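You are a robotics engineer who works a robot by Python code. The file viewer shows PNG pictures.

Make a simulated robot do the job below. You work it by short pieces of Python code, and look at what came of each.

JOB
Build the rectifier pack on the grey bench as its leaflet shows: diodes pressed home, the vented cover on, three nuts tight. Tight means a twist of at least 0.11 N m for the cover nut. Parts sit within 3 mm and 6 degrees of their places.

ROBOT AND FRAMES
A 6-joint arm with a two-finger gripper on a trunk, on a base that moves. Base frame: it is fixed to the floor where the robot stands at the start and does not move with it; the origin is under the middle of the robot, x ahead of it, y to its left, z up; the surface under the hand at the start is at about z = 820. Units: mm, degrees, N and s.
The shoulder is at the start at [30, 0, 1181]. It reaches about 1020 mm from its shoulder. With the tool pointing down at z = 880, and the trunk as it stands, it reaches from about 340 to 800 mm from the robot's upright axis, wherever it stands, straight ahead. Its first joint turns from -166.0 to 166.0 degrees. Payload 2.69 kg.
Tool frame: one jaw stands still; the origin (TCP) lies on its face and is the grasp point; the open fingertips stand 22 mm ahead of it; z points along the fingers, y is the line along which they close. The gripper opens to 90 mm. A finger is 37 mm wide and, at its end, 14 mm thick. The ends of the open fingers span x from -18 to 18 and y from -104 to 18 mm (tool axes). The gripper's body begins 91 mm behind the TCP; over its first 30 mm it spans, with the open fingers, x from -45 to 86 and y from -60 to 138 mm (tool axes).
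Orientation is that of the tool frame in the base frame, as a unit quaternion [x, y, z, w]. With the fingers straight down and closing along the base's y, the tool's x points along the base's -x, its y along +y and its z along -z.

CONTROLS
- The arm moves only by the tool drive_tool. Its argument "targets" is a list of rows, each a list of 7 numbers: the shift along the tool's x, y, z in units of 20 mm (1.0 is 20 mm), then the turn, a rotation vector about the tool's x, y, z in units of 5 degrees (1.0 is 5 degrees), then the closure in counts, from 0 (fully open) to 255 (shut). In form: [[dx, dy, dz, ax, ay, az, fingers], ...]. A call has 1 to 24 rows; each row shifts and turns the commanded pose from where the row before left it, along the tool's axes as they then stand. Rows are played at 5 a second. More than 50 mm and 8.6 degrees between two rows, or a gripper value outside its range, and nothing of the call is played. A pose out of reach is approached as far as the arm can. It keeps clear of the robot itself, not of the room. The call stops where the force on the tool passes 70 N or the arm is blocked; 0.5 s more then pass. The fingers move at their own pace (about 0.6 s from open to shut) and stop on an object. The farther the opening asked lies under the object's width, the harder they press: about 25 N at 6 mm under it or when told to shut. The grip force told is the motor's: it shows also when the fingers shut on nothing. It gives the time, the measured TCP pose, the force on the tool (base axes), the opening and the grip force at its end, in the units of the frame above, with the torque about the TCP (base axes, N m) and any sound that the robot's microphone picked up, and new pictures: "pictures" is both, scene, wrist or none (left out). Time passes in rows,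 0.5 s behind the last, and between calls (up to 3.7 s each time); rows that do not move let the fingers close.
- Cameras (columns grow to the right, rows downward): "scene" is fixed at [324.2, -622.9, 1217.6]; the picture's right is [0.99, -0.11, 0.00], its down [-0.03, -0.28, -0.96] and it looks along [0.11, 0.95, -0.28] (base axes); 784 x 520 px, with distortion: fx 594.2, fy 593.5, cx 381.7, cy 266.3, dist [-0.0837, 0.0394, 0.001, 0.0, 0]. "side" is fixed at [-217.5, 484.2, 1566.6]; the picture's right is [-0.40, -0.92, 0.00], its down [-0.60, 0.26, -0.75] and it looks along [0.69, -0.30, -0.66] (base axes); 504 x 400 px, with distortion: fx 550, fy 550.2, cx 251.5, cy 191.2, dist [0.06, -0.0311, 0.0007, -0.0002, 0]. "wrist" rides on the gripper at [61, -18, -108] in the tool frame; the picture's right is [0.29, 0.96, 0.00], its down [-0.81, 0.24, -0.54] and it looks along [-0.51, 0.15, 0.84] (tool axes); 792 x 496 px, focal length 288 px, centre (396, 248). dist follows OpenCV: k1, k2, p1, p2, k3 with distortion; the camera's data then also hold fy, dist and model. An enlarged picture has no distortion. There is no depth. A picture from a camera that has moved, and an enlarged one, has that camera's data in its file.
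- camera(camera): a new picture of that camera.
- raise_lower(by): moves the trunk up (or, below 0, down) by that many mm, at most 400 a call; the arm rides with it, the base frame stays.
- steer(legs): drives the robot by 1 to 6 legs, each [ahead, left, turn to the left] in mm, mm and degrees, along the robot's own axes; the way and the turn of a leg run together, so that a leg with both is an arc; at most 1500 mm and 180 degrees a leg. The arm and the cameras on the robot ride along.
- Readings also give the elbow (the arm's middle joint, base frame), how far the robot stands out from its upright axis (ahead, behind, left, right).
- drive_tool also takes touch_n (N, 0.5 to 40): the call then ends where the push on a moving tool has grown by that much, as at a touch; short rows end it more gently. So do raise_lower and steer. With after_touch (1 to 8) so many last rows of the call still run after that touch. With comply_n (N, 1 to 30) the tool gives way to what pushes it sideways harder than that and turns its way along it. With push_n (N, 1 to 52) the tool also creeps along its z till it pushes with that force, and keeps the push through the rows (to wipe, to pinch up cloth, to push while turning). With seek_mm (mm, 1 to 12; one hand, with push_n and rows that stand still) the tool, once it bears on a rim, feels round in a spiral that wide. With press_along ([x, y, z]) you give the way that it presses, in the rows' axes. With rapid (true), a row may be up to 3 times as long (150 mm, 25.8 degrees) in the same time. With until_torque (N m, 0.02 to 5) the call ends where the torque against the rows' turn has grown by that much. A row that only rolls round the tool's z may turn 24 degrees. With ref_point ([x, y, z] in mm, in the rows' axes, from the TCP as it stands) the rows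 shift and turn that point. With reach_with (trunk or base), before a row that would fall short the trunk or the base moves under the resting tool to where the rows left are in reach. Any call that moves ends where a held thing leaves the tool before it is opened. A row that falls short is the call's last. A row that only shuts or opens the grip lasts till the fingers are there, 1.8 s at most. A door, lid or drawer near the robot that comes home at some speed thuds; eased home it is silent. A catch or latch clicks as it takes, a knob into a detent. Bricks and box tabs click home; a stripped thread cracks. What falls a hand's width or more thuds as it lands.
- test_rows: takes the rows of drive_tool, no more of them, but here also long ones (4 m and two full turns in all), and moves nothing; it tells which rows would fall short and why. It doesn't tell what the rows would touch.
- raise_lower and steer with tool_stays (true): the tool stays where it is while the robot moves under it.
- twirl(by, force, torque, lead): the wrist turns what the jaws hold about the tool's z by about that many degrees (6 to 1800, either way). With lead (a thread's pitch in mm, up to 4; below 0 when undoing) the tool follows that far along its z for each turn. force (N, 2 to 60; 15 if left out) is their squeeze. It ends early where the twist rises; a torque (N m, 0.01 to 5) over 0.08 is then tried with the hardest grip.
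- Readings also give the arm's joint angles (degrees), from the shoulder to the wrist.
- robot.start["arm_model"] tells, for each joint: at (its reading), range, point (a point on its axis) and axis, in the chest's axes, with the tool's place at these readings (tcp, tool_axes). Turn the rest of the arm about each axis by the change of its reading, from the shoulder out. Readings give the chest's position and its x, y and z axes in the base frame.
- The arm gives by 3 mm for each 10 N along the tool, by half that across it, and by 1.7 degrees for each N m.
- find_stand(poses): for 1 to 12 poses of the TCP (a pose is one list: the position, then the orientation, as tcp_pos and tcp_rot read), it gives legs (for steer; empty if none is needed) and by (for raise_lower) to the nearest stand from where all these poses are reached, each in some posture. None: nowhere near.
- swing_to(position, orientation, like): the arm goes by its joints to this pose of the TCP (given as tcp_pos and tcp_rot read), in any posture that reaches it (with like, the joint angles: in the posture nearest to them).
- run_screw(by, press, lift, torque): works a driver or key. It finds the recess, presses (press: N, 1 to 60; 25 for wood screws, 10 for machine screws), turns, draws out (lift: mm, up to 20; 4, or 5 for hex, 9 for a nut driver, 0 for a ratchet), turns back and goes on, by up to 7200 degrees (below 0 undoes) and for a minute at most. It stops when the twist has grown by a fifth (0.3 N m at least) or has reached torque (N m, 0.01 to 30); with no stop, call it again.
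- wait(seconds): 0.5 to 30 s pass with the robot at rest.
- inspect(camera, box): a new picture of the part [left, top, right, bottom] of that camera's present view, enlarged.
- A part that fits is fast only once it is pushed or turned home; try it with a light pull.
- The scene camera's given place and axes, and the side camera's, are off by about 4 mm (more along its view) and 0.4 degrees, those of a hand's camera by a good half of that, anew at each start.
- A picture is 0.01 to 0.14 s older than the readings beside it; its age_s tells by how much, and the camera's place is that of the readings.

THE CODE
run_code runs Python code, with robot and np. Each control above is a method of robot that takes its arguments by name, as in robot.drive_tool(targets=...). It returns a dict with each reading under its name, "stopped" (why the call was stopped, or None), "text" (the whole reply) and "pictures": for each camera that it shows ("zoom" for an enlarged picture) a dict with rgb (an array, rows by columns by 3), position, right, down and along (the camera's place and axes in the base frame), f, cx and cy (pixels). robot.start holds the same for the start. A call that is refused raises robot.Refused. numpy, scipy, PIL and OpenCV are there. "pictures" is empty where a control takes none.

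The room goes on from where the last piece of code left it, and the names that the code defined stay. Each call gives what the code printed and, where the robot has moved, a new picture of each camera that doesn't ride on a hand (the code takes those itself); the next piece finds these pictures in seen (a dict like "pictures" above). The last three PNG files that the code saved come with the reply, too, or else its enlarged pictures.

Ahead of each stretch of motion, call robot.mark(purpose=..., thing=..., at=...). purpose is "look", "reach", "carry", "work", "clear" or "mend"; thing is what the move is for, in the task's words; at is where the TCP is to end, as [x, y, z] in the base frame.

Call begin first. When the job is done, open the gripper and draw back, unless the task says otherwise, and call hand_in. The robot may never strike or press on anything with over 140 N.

Request:
begin()

```text
The code runs in /workdir/runs/start0.
t: 0.0
tcp_pos: [518.0, -0.1, 1157.1]
tcp_rot: [0.0, 1.0, 0.0, 0.0]
contact_force: [0.2, 1.0, 0.2]
wrist_torque: [0.03, -0.03, -0.01]
finger_gap: 90.2
grasp_force: 0.0
joint angles: [0.0, 15.4, 0.0, 106.5, 0.0, 58.0, 0.0]
elbow: [173.0, -0.5, 1562.5]
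trunk travel left (down, up): [-250.0, 290.0]
robot x, y, heading: [-1.6, 0.3, -0.1]
stands out: [564.0, 270.0, 270.0, 270.0]
chest position: [2.2, -0.8, 1180.7]
chest axes: [[1.0, 0.0, -0.0026], [0.0, 1.0, 0.0], [0.0026, 0.0, 1.0]]
at 0 s; pictures: scene, side
```

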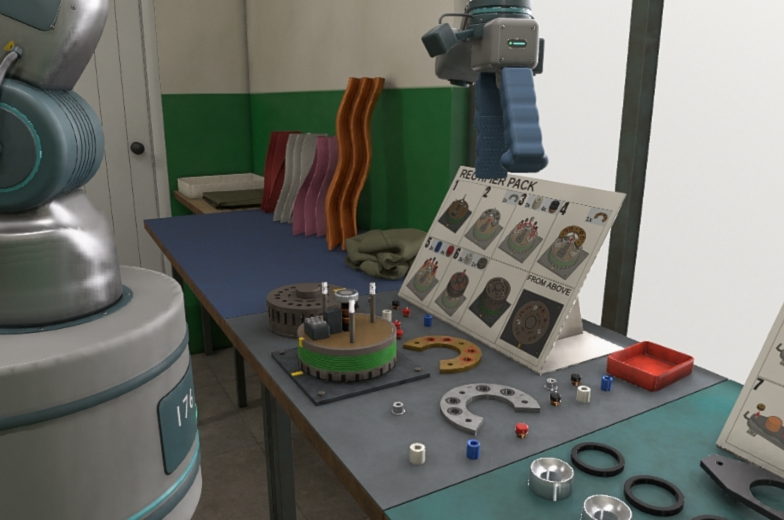

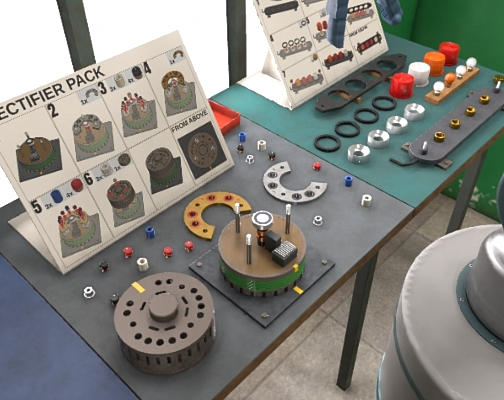

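```python
from PIL import Image
import cv2, os
print(robot.start.keys())
print(robot.start['arm_model'])
def save(p,name,scale=1):
    im=Image.fromarray(p['rgb'] if isinstance(p,dict) else p)
    if scale!=1: im=im.resize((int(im.width*scale),int(im.height*scale)),Image.LANCZOS)
    im.save(name)
r=robot.inspect(camera='side',box=[0,25,240,280])
print(r['text']); print({k:(v if k!='rgb' else v.shape) for k,v in r['pictures']['zoom'].items()})
save(r['pictures']['zoom'],'a.png')
r=robot.inspect(camera='scene',box=[395,155,635,375])
save(r['pictures']['zoom'],'b.png')
r=robot.camera(camera='wrist')
print(r['text'])
save(r['pictures']['wrist'],'c.png')
```

```text
dict_keys(['stopped', 'text', 't', 'tcp_pos', 'tcp_rot', 'contact_force', 'wrist_torque', 'finger_gap', 'grasp_force', 'joint angles', 'elbow', 'trunk travel left (down, up)', 'robot x, y, heading', 'stands out', 'chest position', 'chest axes', 'pictures', 'arm_model'])
{'at': [-0.04, 15.39, 0.0, 106.53, -0.01, 57.99, 0.05], 'range': [[-164.0, 164.0], [-84.0, 118.0], [0.0, 0.0], [2.0, 147.0], [-164.0, 164.0], [-115.0, 115.0], [-172.0, 172.0]], 'point': [[27.4, 0.0, -172.4], [27.0, 0.0, 0.7], [58.9, 0.0, 118.1], [171.7, 0.1, 381.7], [294.4, 0.2, 352.2], [510.8, 0.4, 218.2], [511.1, 0.4, 148.2]], 'axis': [[0.0026, 0.0, -1.0], [-0.0007, 1.0, 0.0], [0.0, 0.0, 0.0], [-0.0007, 1.0, 0.0], [0.8501, 0.0006, -0.5266], [-0.0008, 1.0, -0.0002], [0.0042, -0.0001, -1.0]], 'slides': [False, False, False, False, False, False, False], 'tcp': [511.8, 0.3, -19.8], 'tool_axes': [[-1.0, 0.0, -0.0042], [0.0, 1.0, -0.0001], [0.0042, -0.0001, -1.0]]}
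1.56 times; it has an f, cx and cy of its own
{'position': array([-217.5,  484.2, 1566.6]), 'right': array([-0.4006, -0.9163,  0.    ]), 'down': array([-0.6046,  0.2643, -0.7513]), 'along': array([ 0.6884, -0.301 , -0.6599]), 'f': 856.7, 'cx': 413.1, 'cy': 257.5, 'age_s': 0.025, 'rgb': (396, 504, 3)}
taken
at 0 s; pictures: a.png, b.png, c.png
```

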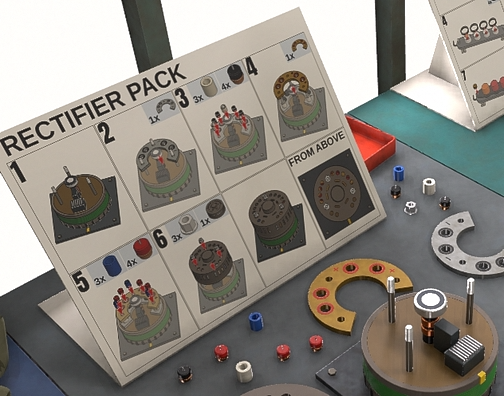

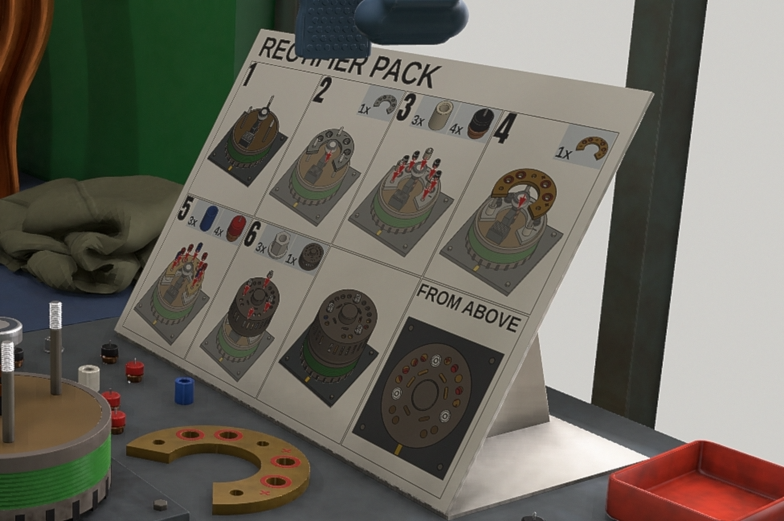

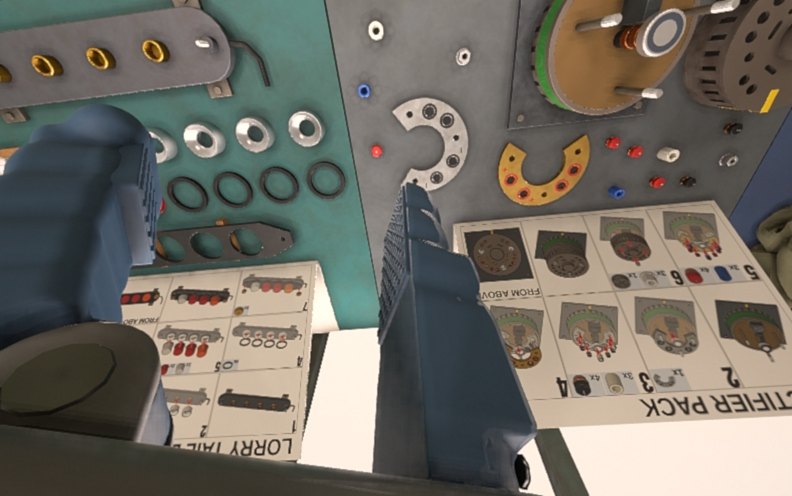

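```python
def zoom(cam,box):
    r=robot.inspect(camera=cam,box=[int(b) for b in box]); return r['pictures']['zoom']
def tile(ims,cols,name):
    ims=[i['rgb'] if isinstance(i,dict) else i for i in ims]
    h=max(i.shape[0] for i in ims); w=max(i.shape[1] for i in ims)
    rows=(len(ims)+cols-1)//cols
    out=np.zeros((rows*h,cols*w,3),np.uint8)
    for k,i in enumerate(ims):
        out[(k//cols)*h:(k//cols)*h+i.shape[0],(k%cols)*w:(k%cols)*w+i.shape[1]]=i
    Image.fromarray(out).save(name)
ims=[zoom('side',b) for b in [[0,110,84,190],[50,90,134,170],[100,65,184,145],[140,40,224,120]]]
tile(ims,2,'a.png')
ims=[zoom('side',b) for b in [[35,180,119,260],[80,155,164,235],[120,130,204,210],[155,105,239,185]]]
tile(ims,2,'b.png')
ims=[zoom('scene',b) for b in [[430,175,560,262],[500,185,630,272],[400,232,530,319],[470,272,600,360]]]
tile(ims,2,'c.png')
```

```text
at 0 s; pictures: a.png, b.png, c.png
```

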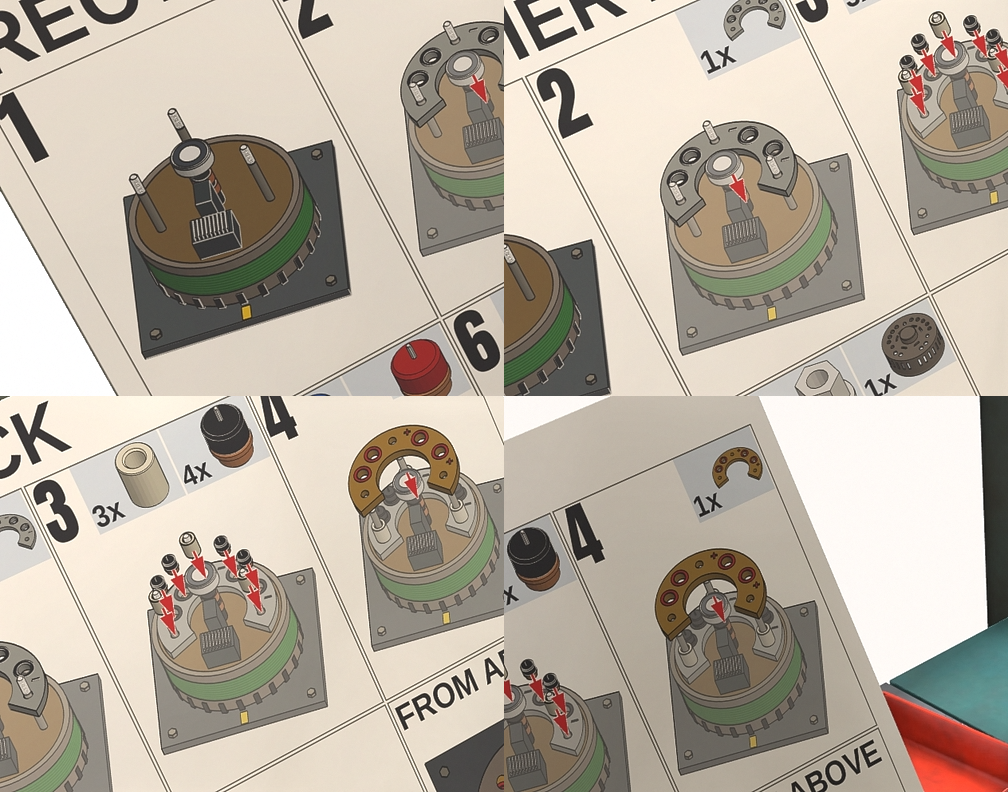

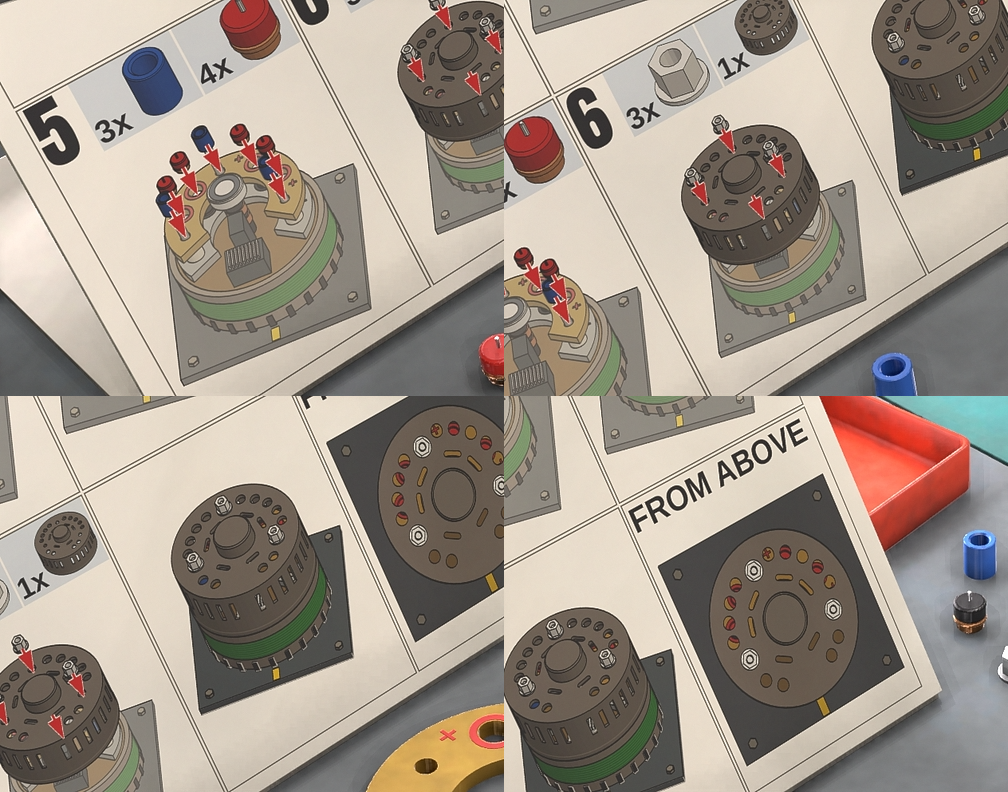

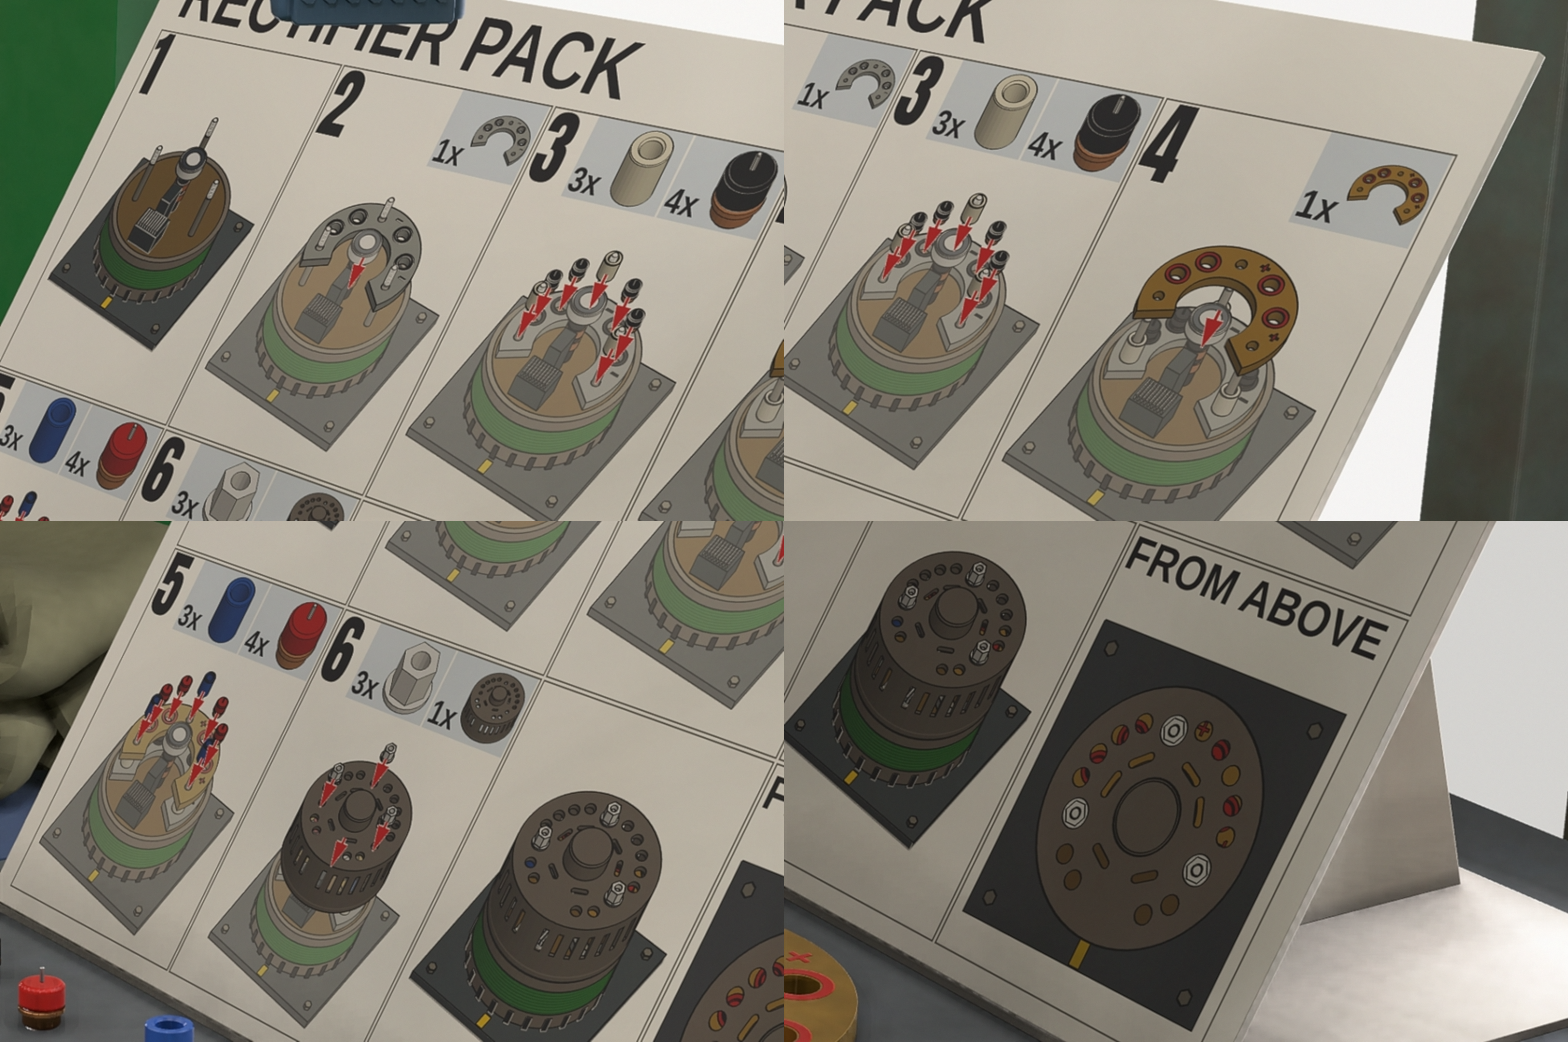

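```python
ims=[zoom('scene',b) for b in [[260,270,440,390],[370,285,500,372],[380,370,560,490],[500,350,630,437]]]
tile(ims,2,'a.png')
ims=[zoom('side',b) for b in [[190,190,340,320],[70,215,200,318],[90,260,240,380],[225,120,375,240]]]
tile(ims,2,'b.png')
ims=[zoom('wrist',b) for b in [[345,10,505,110],[350,90,510,190],[490,110,650,210],[600,110,760,210]]]
tile(ims,2,'c.png')
for c in ['scene','side','wrist']:
    p=robot.camera(camera=c)['pictures'][c]
    print({k:(v if k!='rgb' else v.shape) for k,v in p.items()})
```

```text
{'position': array([ 324.2, -622.9, 1217.6]), 'right': array([ 0.9939, -0.1103,  0.    ]), 'down': array([-0.0308, -0.2774, -0.9603]), 'along': array([ 0.1059,  0.9544, -0.2791]), 'f': 594.2, 'cx': 381.7, 'cy': 266.3, 'fy': 593.5, 'dist': array([-0.0837,  0.0394,  0.001 ,  0.    ,  0.    ]), 'model': 'radial', 'age_s': 0.017, 'rgb': (520, 784, 3)}
{'position': array([-217.5,  484.2, 1566.6]), 'right': array([-0.4006, -0.9163,  0.    ]), 'down': array([-0.6046,  0.2643, -0.7513]), 'along': array([ 0.6884, -0.301 , -0.6599]), 'f': 550.0, 'cx': 251.5, 'cy': 191.2, 'fy': 550.2, 'dist': array([ 0.06  , -0.0311,  0.0007, -0.0002,  0.    ]), 'model': 'radial', 'age_s': 0.025, 'rgb': (400, 504, 3)}
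{'position': array([ 456.9,  -18. , 1265.9]), 'right': array([-2.869e-01,  9.580e-01, -4.000e-04]), 'down': array([0.8089, 0.2424, 0.5356]), 'along': array([ 0.5131,  0.1533, -0.8445]), 'f': 288.3, 'cx': 396.0, 'cy': 248.0, 'age_s': 0.036, 'rgb': (496, 792, 3)}
at 0 s; pictures: a.png, b.png, c.png
```

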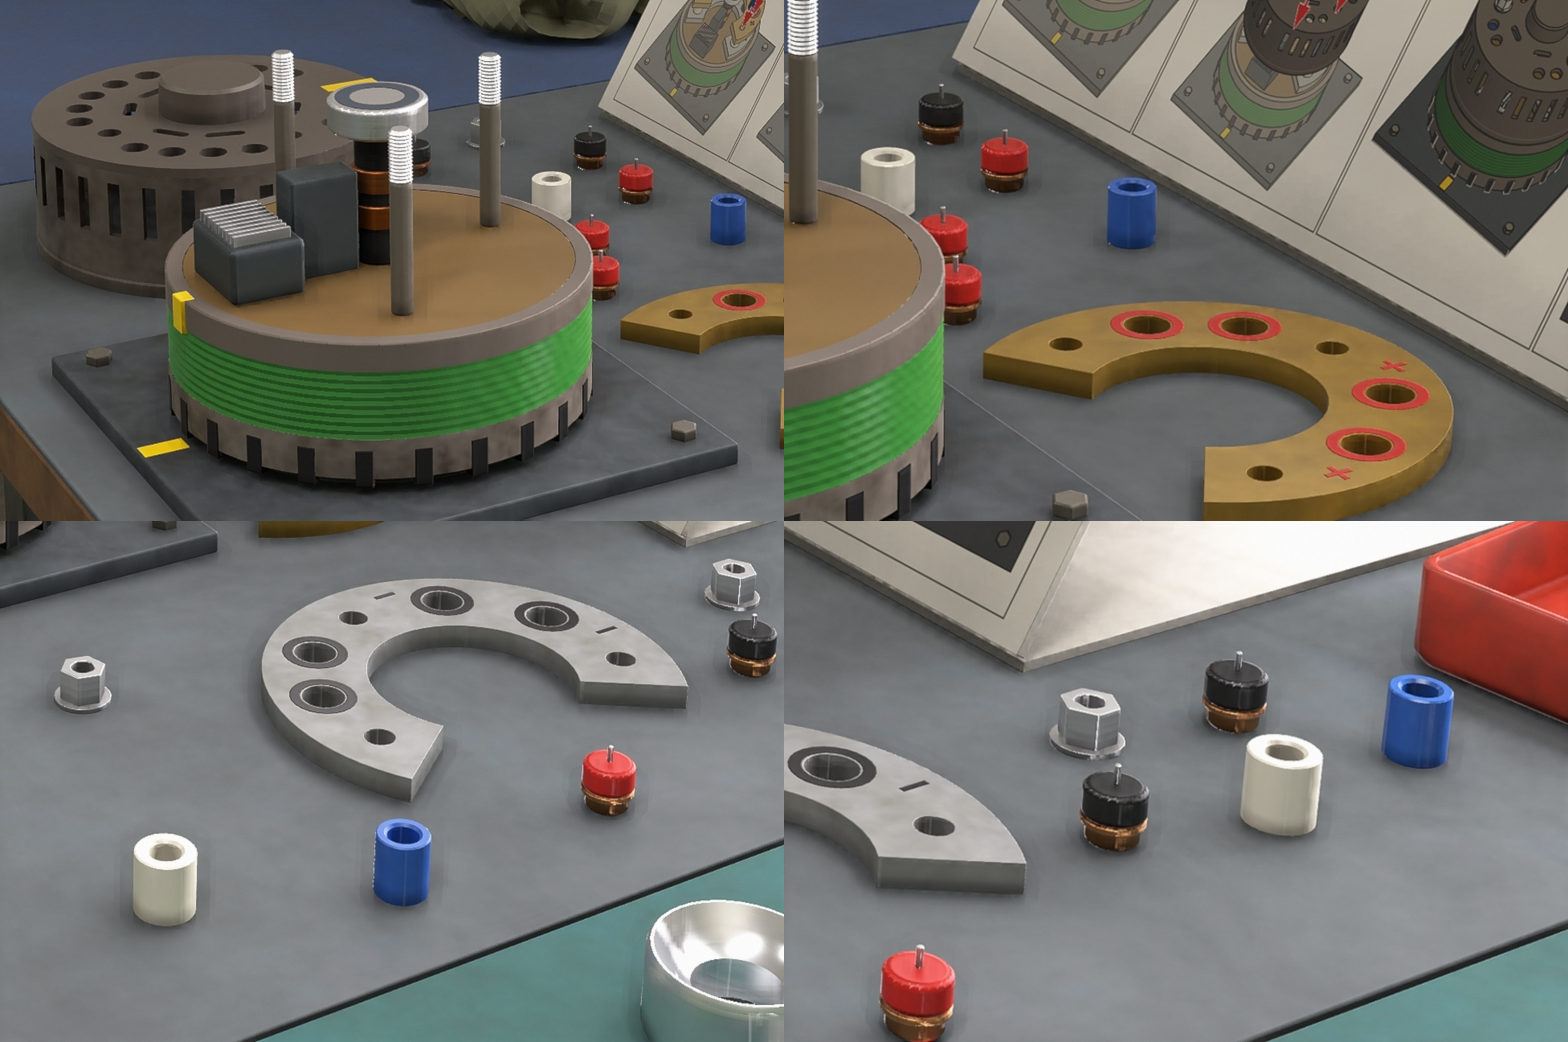

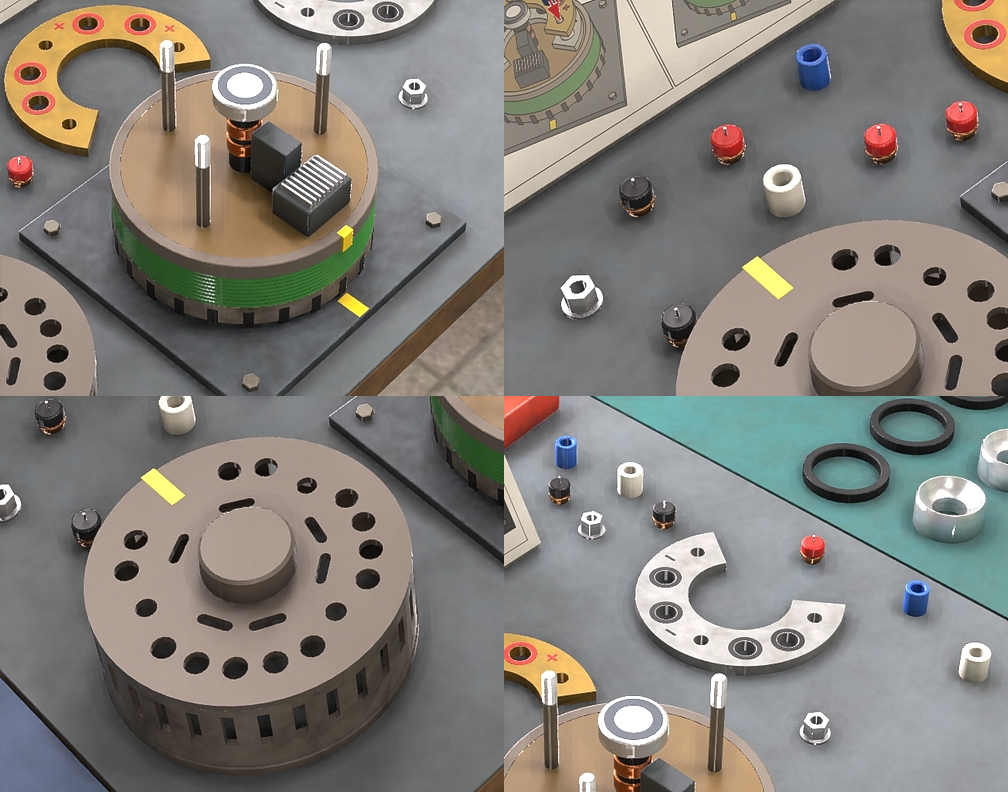

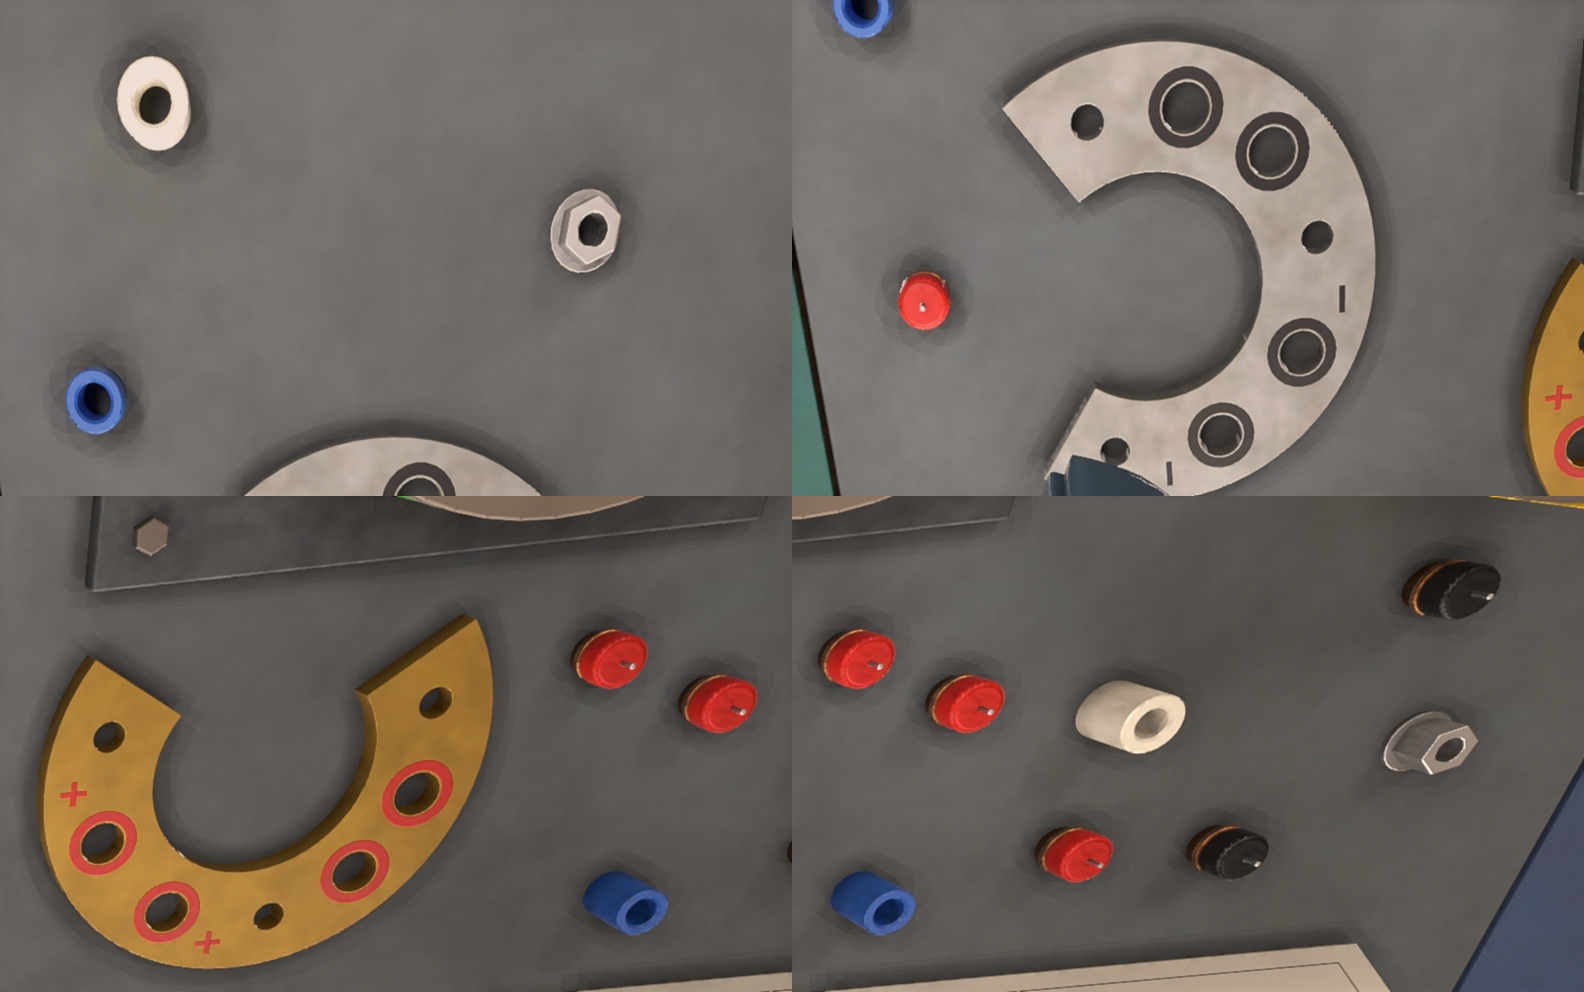

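```python
from scipy.spatial.transform import Rotation as Rot
from scipy.optimize import least_squares
import pickle
def axes(p): return np.array([p['right'],p['down'],p['along']],float)
def ray(p,u,v):
    if 'dist' in p and p.get('dist') is not None:
        K=np.array([[p['f'],0,p['cx']],[0,p['fy'],p['cy']],[0,0,1]])
        x,y=cv2.undistortPoints(np.array([[[u,v]]],float),K,np.array(p['dist']))[0,0]
    else: x,y=(u-p['cx'])/p['f'],(v-p['cy'])/p['f']
    d=np.array([x,y,1])@axes(p); return np.array(p['position'],float),d/np.linalg.norm(d)
def proj(p,X):
    X=np.atleast_2d(X); c=(X-p['position'])@axes(p).T
    x=c[:,0]/c[:,2]; y=c[:,1]/c[:,2]
    if 'dist' in p and p.get('dist') is not None:
        k1,k2,p1,p2,k3=p['dist']; r2=x*x+y*y; s=1+k1*r2+k2*r2*r2+k3*r2**3
        x,y=x*s+2*p1*x*y+p2*(r2+2*x*x),y*s+p1*(r2+2*y*y)+2*p2*x*y
        return np.stack([x*p['f']+p['cx'],y*p['fy']+p['cy']],1)
    return np.stack([x*p['f']+p['cx'],y*p['f']+p['cy']],1)
def onz(p,u,v,z):
    o,d=ray(p,u,v); return o+d*(z-o[2])/d[2]
def tri(rays):
    A=np.zeros((3,3));b=np.zeros(3)
    for o,d in rays:
        M=np.eye(3)-np.outer(d,d);A+=M;b+=M@o
    X=np.linalg.solve(A,b)
    return X,[float(np.linalg.norm(np.cross(X-o,d))) for o,d in rays]
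np.set_printoptions(precision=2,suppress=True,linewidth=160)
F0={c:robot.camera(camera=c)['pictures'][c] for c in ['scene','side','wrist']}
z1=zoom('scene',[400,0,640,190]); z2=zoom('scene',[450,100,580,187]); 
z3=zoom('side',[310,0,420,70]); z4=zoom('wrist',[330,165,520,300]); z5=zoom('wrist',[0,90,260,300])
tile([z1,z2],2,'a.png'); tile([z4,z5],2,'b.png'); save(z3,'c.png')
for z in [z1,z2,z3,z4,z5]: print(z['f'],z['cx'],z['cy'],z['rgb'].shape, z['along'])
```

```text
1559.8 18.7 721.2 (521, 784, 3) [ 0.11  0.95 -0.28]
3451.4 -391.9 982.9 (521, 784, 3) [ 0.11  0.95 -0.28]
2538.1 -268.2 913.4 (396, 504, 3) [ 0.69 -0.3  -0.66]
1059.2 289.5 304.9 (496, 792, 3) [ 0.51  0.15 -0.84]
680.9 935.3 373.2 (496, 792, 3) [ 0.51  0.15 -0.84]
at 0 s; pictures: a.png, b.png, c.png
```

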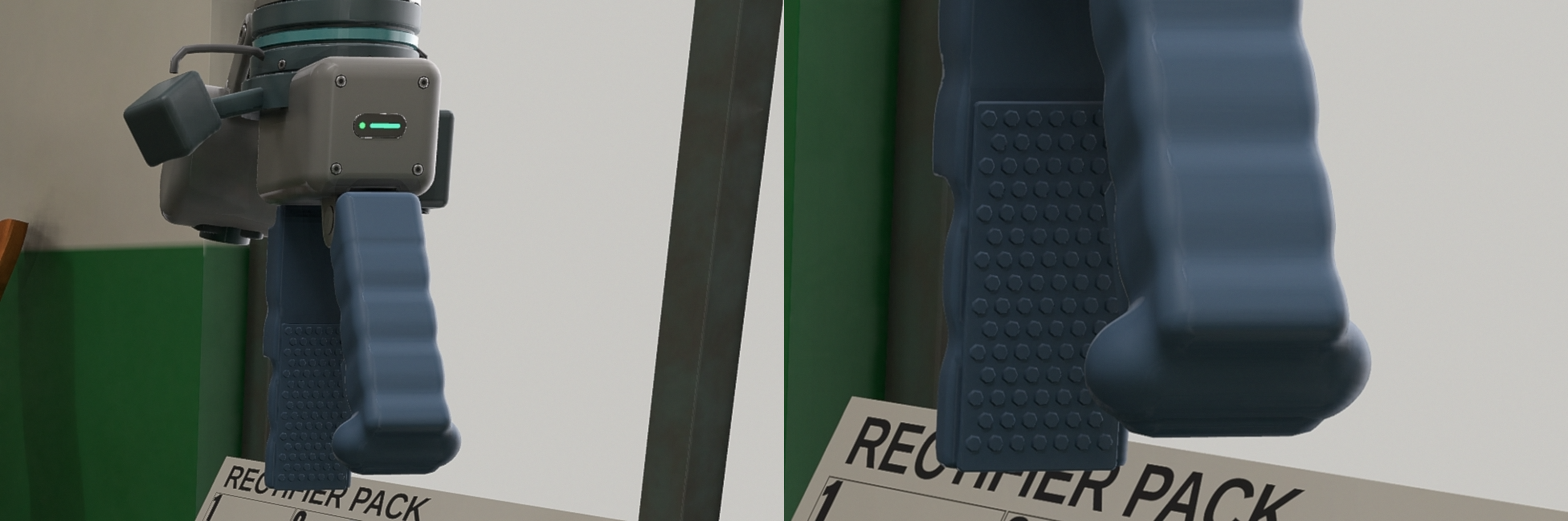

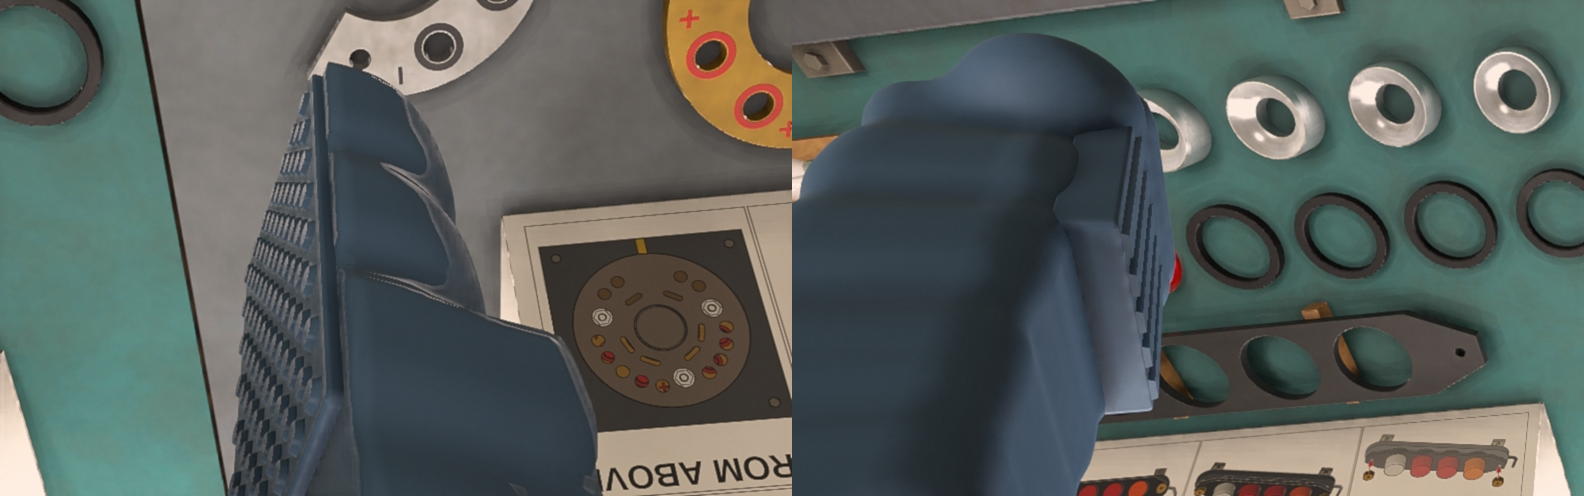

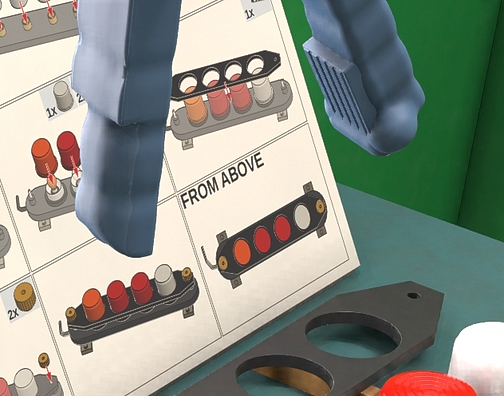

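```python
rough={
'cream1':dict(scene=(417,447),side=(366,197),wrist=(376,31)),
'blue1':dict(scene=(473,442),side=(348,177),wrist=(364,91)),
'red1':dict(scene=(521,426),side=(317,164),wrist=(377,152)),
'nut1':dict(scene=(398,403),side=(318,218),wrist=(464,56)),
'nut2':dict(scene=(551,380),side=(250,156)),
'black1':dict(scene=(555,394),side=(272,153)),
'black2':dict(scene=(576,376),side=(241,146)),
'cream2':dict(scene=(583,388),side=(262,142)),
'blue2':dict(scene=(607,378),side=(243,134)),
'blue3':dict(scene=(428,316),side=(150,229),wrist=(619,193)),
'red2':dict(scene=(399,330),side=(189,245),wrist=(614,143)),
'red3':dict(scene=(396,322),side=(168,251),wrist=(637,152)),
'red4':dict(scene=(406,308),side=(128,251),wrist=(659,182)),
'cream3':dict(scene=(387,311),side=(142,261),wrist=(671,155)),
'black3':dict(scene=(396,301),side=(104,264),wrist=(690,182)),
'black4':dict(side=(115,297),wrist=(737,129)),
'nut3':dict(side=(89,290),wrist=(732,161)),
'studA':dict(scene=(372,282),side=(239,204),wrist=(658,93)),
'studB':dict(scene=(352,300),side=(289,205),wrist=(617,20)),
'studC':dict(scene=(325,283),side=(249,235),wrist=(733,6)),
'bearing':dict(scene=(346,292),side=(263,218),wrist=(662,33)),
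'knob':dict(scene=(308,287),side=(163,303)),
}
R0={}
for k,d in rough.items():
    X,e=tri([ray(F0[c],*uv) for c,uv in d.items()]); R0[k]=X
    print(k,X,np.round(e,1))
```

```text
cream1 [430.97 -49.36 838.34] [3.6 4.1 1.4]
blue1 [496.25 -48.1  839.52] [4.2 4.8 1.8]
red1 [566.27 -12.99 834.08] [4.8 3.6 1.8]
nut1 [423.56  62.26 831.61] [2.2 3.1 1.5]
nut2 [650.68 106.4  831.27] [4.5 4.5]
black1 [637.54  59.82 834.61] [4.3 4.3]
black2 [690.22 111.11 832.72] [4.5 4.5]
cream2 [679.31  65.05 837.91] [4.1 4.1]
blue2 [726.99  91.06 836.48] [3.6 3.6]
blue3 [519.68 366.98 834.74] [3.2 3.  1. ]
red2 [458.1  312.3  830.65] [1.  1.3 0.6]
red3 [458.77 352.06 830.73] [2.1 1.6 1.1]
red4 [486.69 417.41 831.7 ] [1.9 1.7 0.5]
cream3 [448.85 400.73 834.48] [2.8 3.2 1.1]
black3 [473.5  463.2  831.01] [2.6 2.1 1.5]
black4 [392.7  461.57 835.72] [0.7 0.7]
nut3 [428.71 498.02 831.85] [0. 0.]
studA [405.73 233.66 945.35] [2.9 2.5 1. ]
studB [370.36 157.73 944.5 ] [2.9 3.1 1.3]
studC [334.19 246.13 943.54] [3.8 3.2 2.4]
bearing [364.7  207.24 939.08] [2.3 3.  1. ]
knob [306.82 399.37 886.19] [3.1 3.1]
at 0 s; pictures: none, as the robot has not moved
```

```python
CAL={c:np.zeros(6) for c in ['scene','side','wrist']}   # corrections in the camera's own axes: shift mm, rotvec deg
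def fix(p,cam,cal=None):
    cal=CAL[cam] if cal is None else cal
    A=axes(p); 
    U,_,Vt=np.linalg.svd(A); A=U@Vt
    q=dict(p); q['position']=np.array(p['position'],float)+cal[:3]@A
    B=Rot.from_rotvec(np.radians(cal[3:])).as_matrix().T@A
    q['right'],q['down'],q['along']=B
    return q
PRI={'scene':np.array([3,3,5,.3,.3,.3]),'side':np.array([3,3,5,.3,.3,.3]),'wrist':np.array([1.5,1.5,2.5,.17,.17,.17])}
cams=['scene','side','wrist']
names=[k for k in rough]
def res(x):
    cal={c:x[6*i:6*i+6] for i,c in enumerate(cams)}
    P={c:fix(F0[c],c,cal[c]) for c in cams}
    out=[cal[c]/PRI[c] for c in cams]
    for j,k in enumerate(names):
        X=x[18+3*j:21+3*j]
        for c,uv in rough[k].items(): out.append((proj(P[c],X)[0]-uv)/1.0)
    return np.concatenate(out)
x0=np.concatenate([np.zeros(18)]+[R0[k] for k in names])
s=least_squares(res,x0,loss='soft_l1')
for i,c in enumerate(cams): CAL[c]=s.x[6*i:6*i+6]; print(c,CAL[c])
for j,k in enumerate(names): R0[k]=s.x[18+3*j:21+3*j]; print(k,R0[k])
print(np.std(s.fun[18:]))
SIZE={'scene':(784,520),'side':(504,400),'wrist':(792,496)}
def shot(cam,X,zf=6,base=None):
    base=base or robot.camera(camera=cam)['pictures'][cam]
    u,v=proj(fix(base,cam),X)[0]; W,H=SIZE[cam]; w,h=int(np.ceil(W/zf)),int(np.ceil(H/zf))
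    l=int(np.clip(round(u-w/2),0,W-w)); t=int(np.clip(round(v-h/2),0,H-h))
    z=zoom(cam,[l,t,l+w,t+h]); z['cam']=cam; return z
def crop(z,X,half,up=1,marks=None):
    p=fix(z,z['cam']); u,v=proj(p,X)[0]
    im=z['rgb']; M=np.float32([[up,0,half*up-u*up],[0,up,half*up-v*up]])
    out=cv2.warpAffine(im,M,(2*half*up,2*half*up),flags=cv2.INTER_CUBIC)
    if marks is not None:
        for m in proj(p,marks):
            q=(m-[u,v])*up+half*up; cv2.circle(out,(int(round(q[0]*16)),int(round(q[1]*16))),12,(0,255,0),-1,cv2.LINE_AA,4)
    return out
S0={}
for k in names:
    for c in rough[k]:
        S0[k,c]=shot(c,R0[k],base=F0[c])
for c,n in zip(cams,['a.png','b.png','c.png']):
    tile([crop(S0[k,c],R0[k],60,2,[R0[k]]) for k in names if (k,c) in S0],6,n)
```

```text
scene [ 2.28 -3.21 -4.78  0.11 -0.07 -0.23]
side [ 0.31 -0.28 -0.01 -0.03  0.17  0.23]
wrist [ 0.41 -0.72  1.15  0.01  0.01  0.06]
cream1 [430.59 -49.71 840.19]
blue1 [495.53 -48.85 841.68]
red1 [565.41 -13.76 836.72]
nut1 [423.31  61.21 834.62]
nut2 [649.61 103.65 834.81]
black1 [636.6   57.14 838.  ]
black2 [689.02 108.14 836.5 ]
cream2 [678.29  62.14 841.63]
blue2 [725.89  87.91 840.71]
blue3 [518.83 364.19 838.68]
red2 [457.71 309.9  834.2 ]
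red3 [458.4  349.72 834.37]
red4 [486.31 414.5  835.23]
cream3 [448.43 398.09 838.03]
black3 [472.9  460.26 834.89]
black4 [392.68 459.43 836.51]
nut3 [428.64 495.62 832.9 ]
studA [405.67 231.92 948.27]
studB [370.08 156.65 947.19]
studC [333.8  245.   946.83]
bearing [364.69 205.38 941.61]
knob [306.04 398.01 890.2 ]
0.32257585656924115
at 0 s; pictures: a.png, b.png, c.png
```

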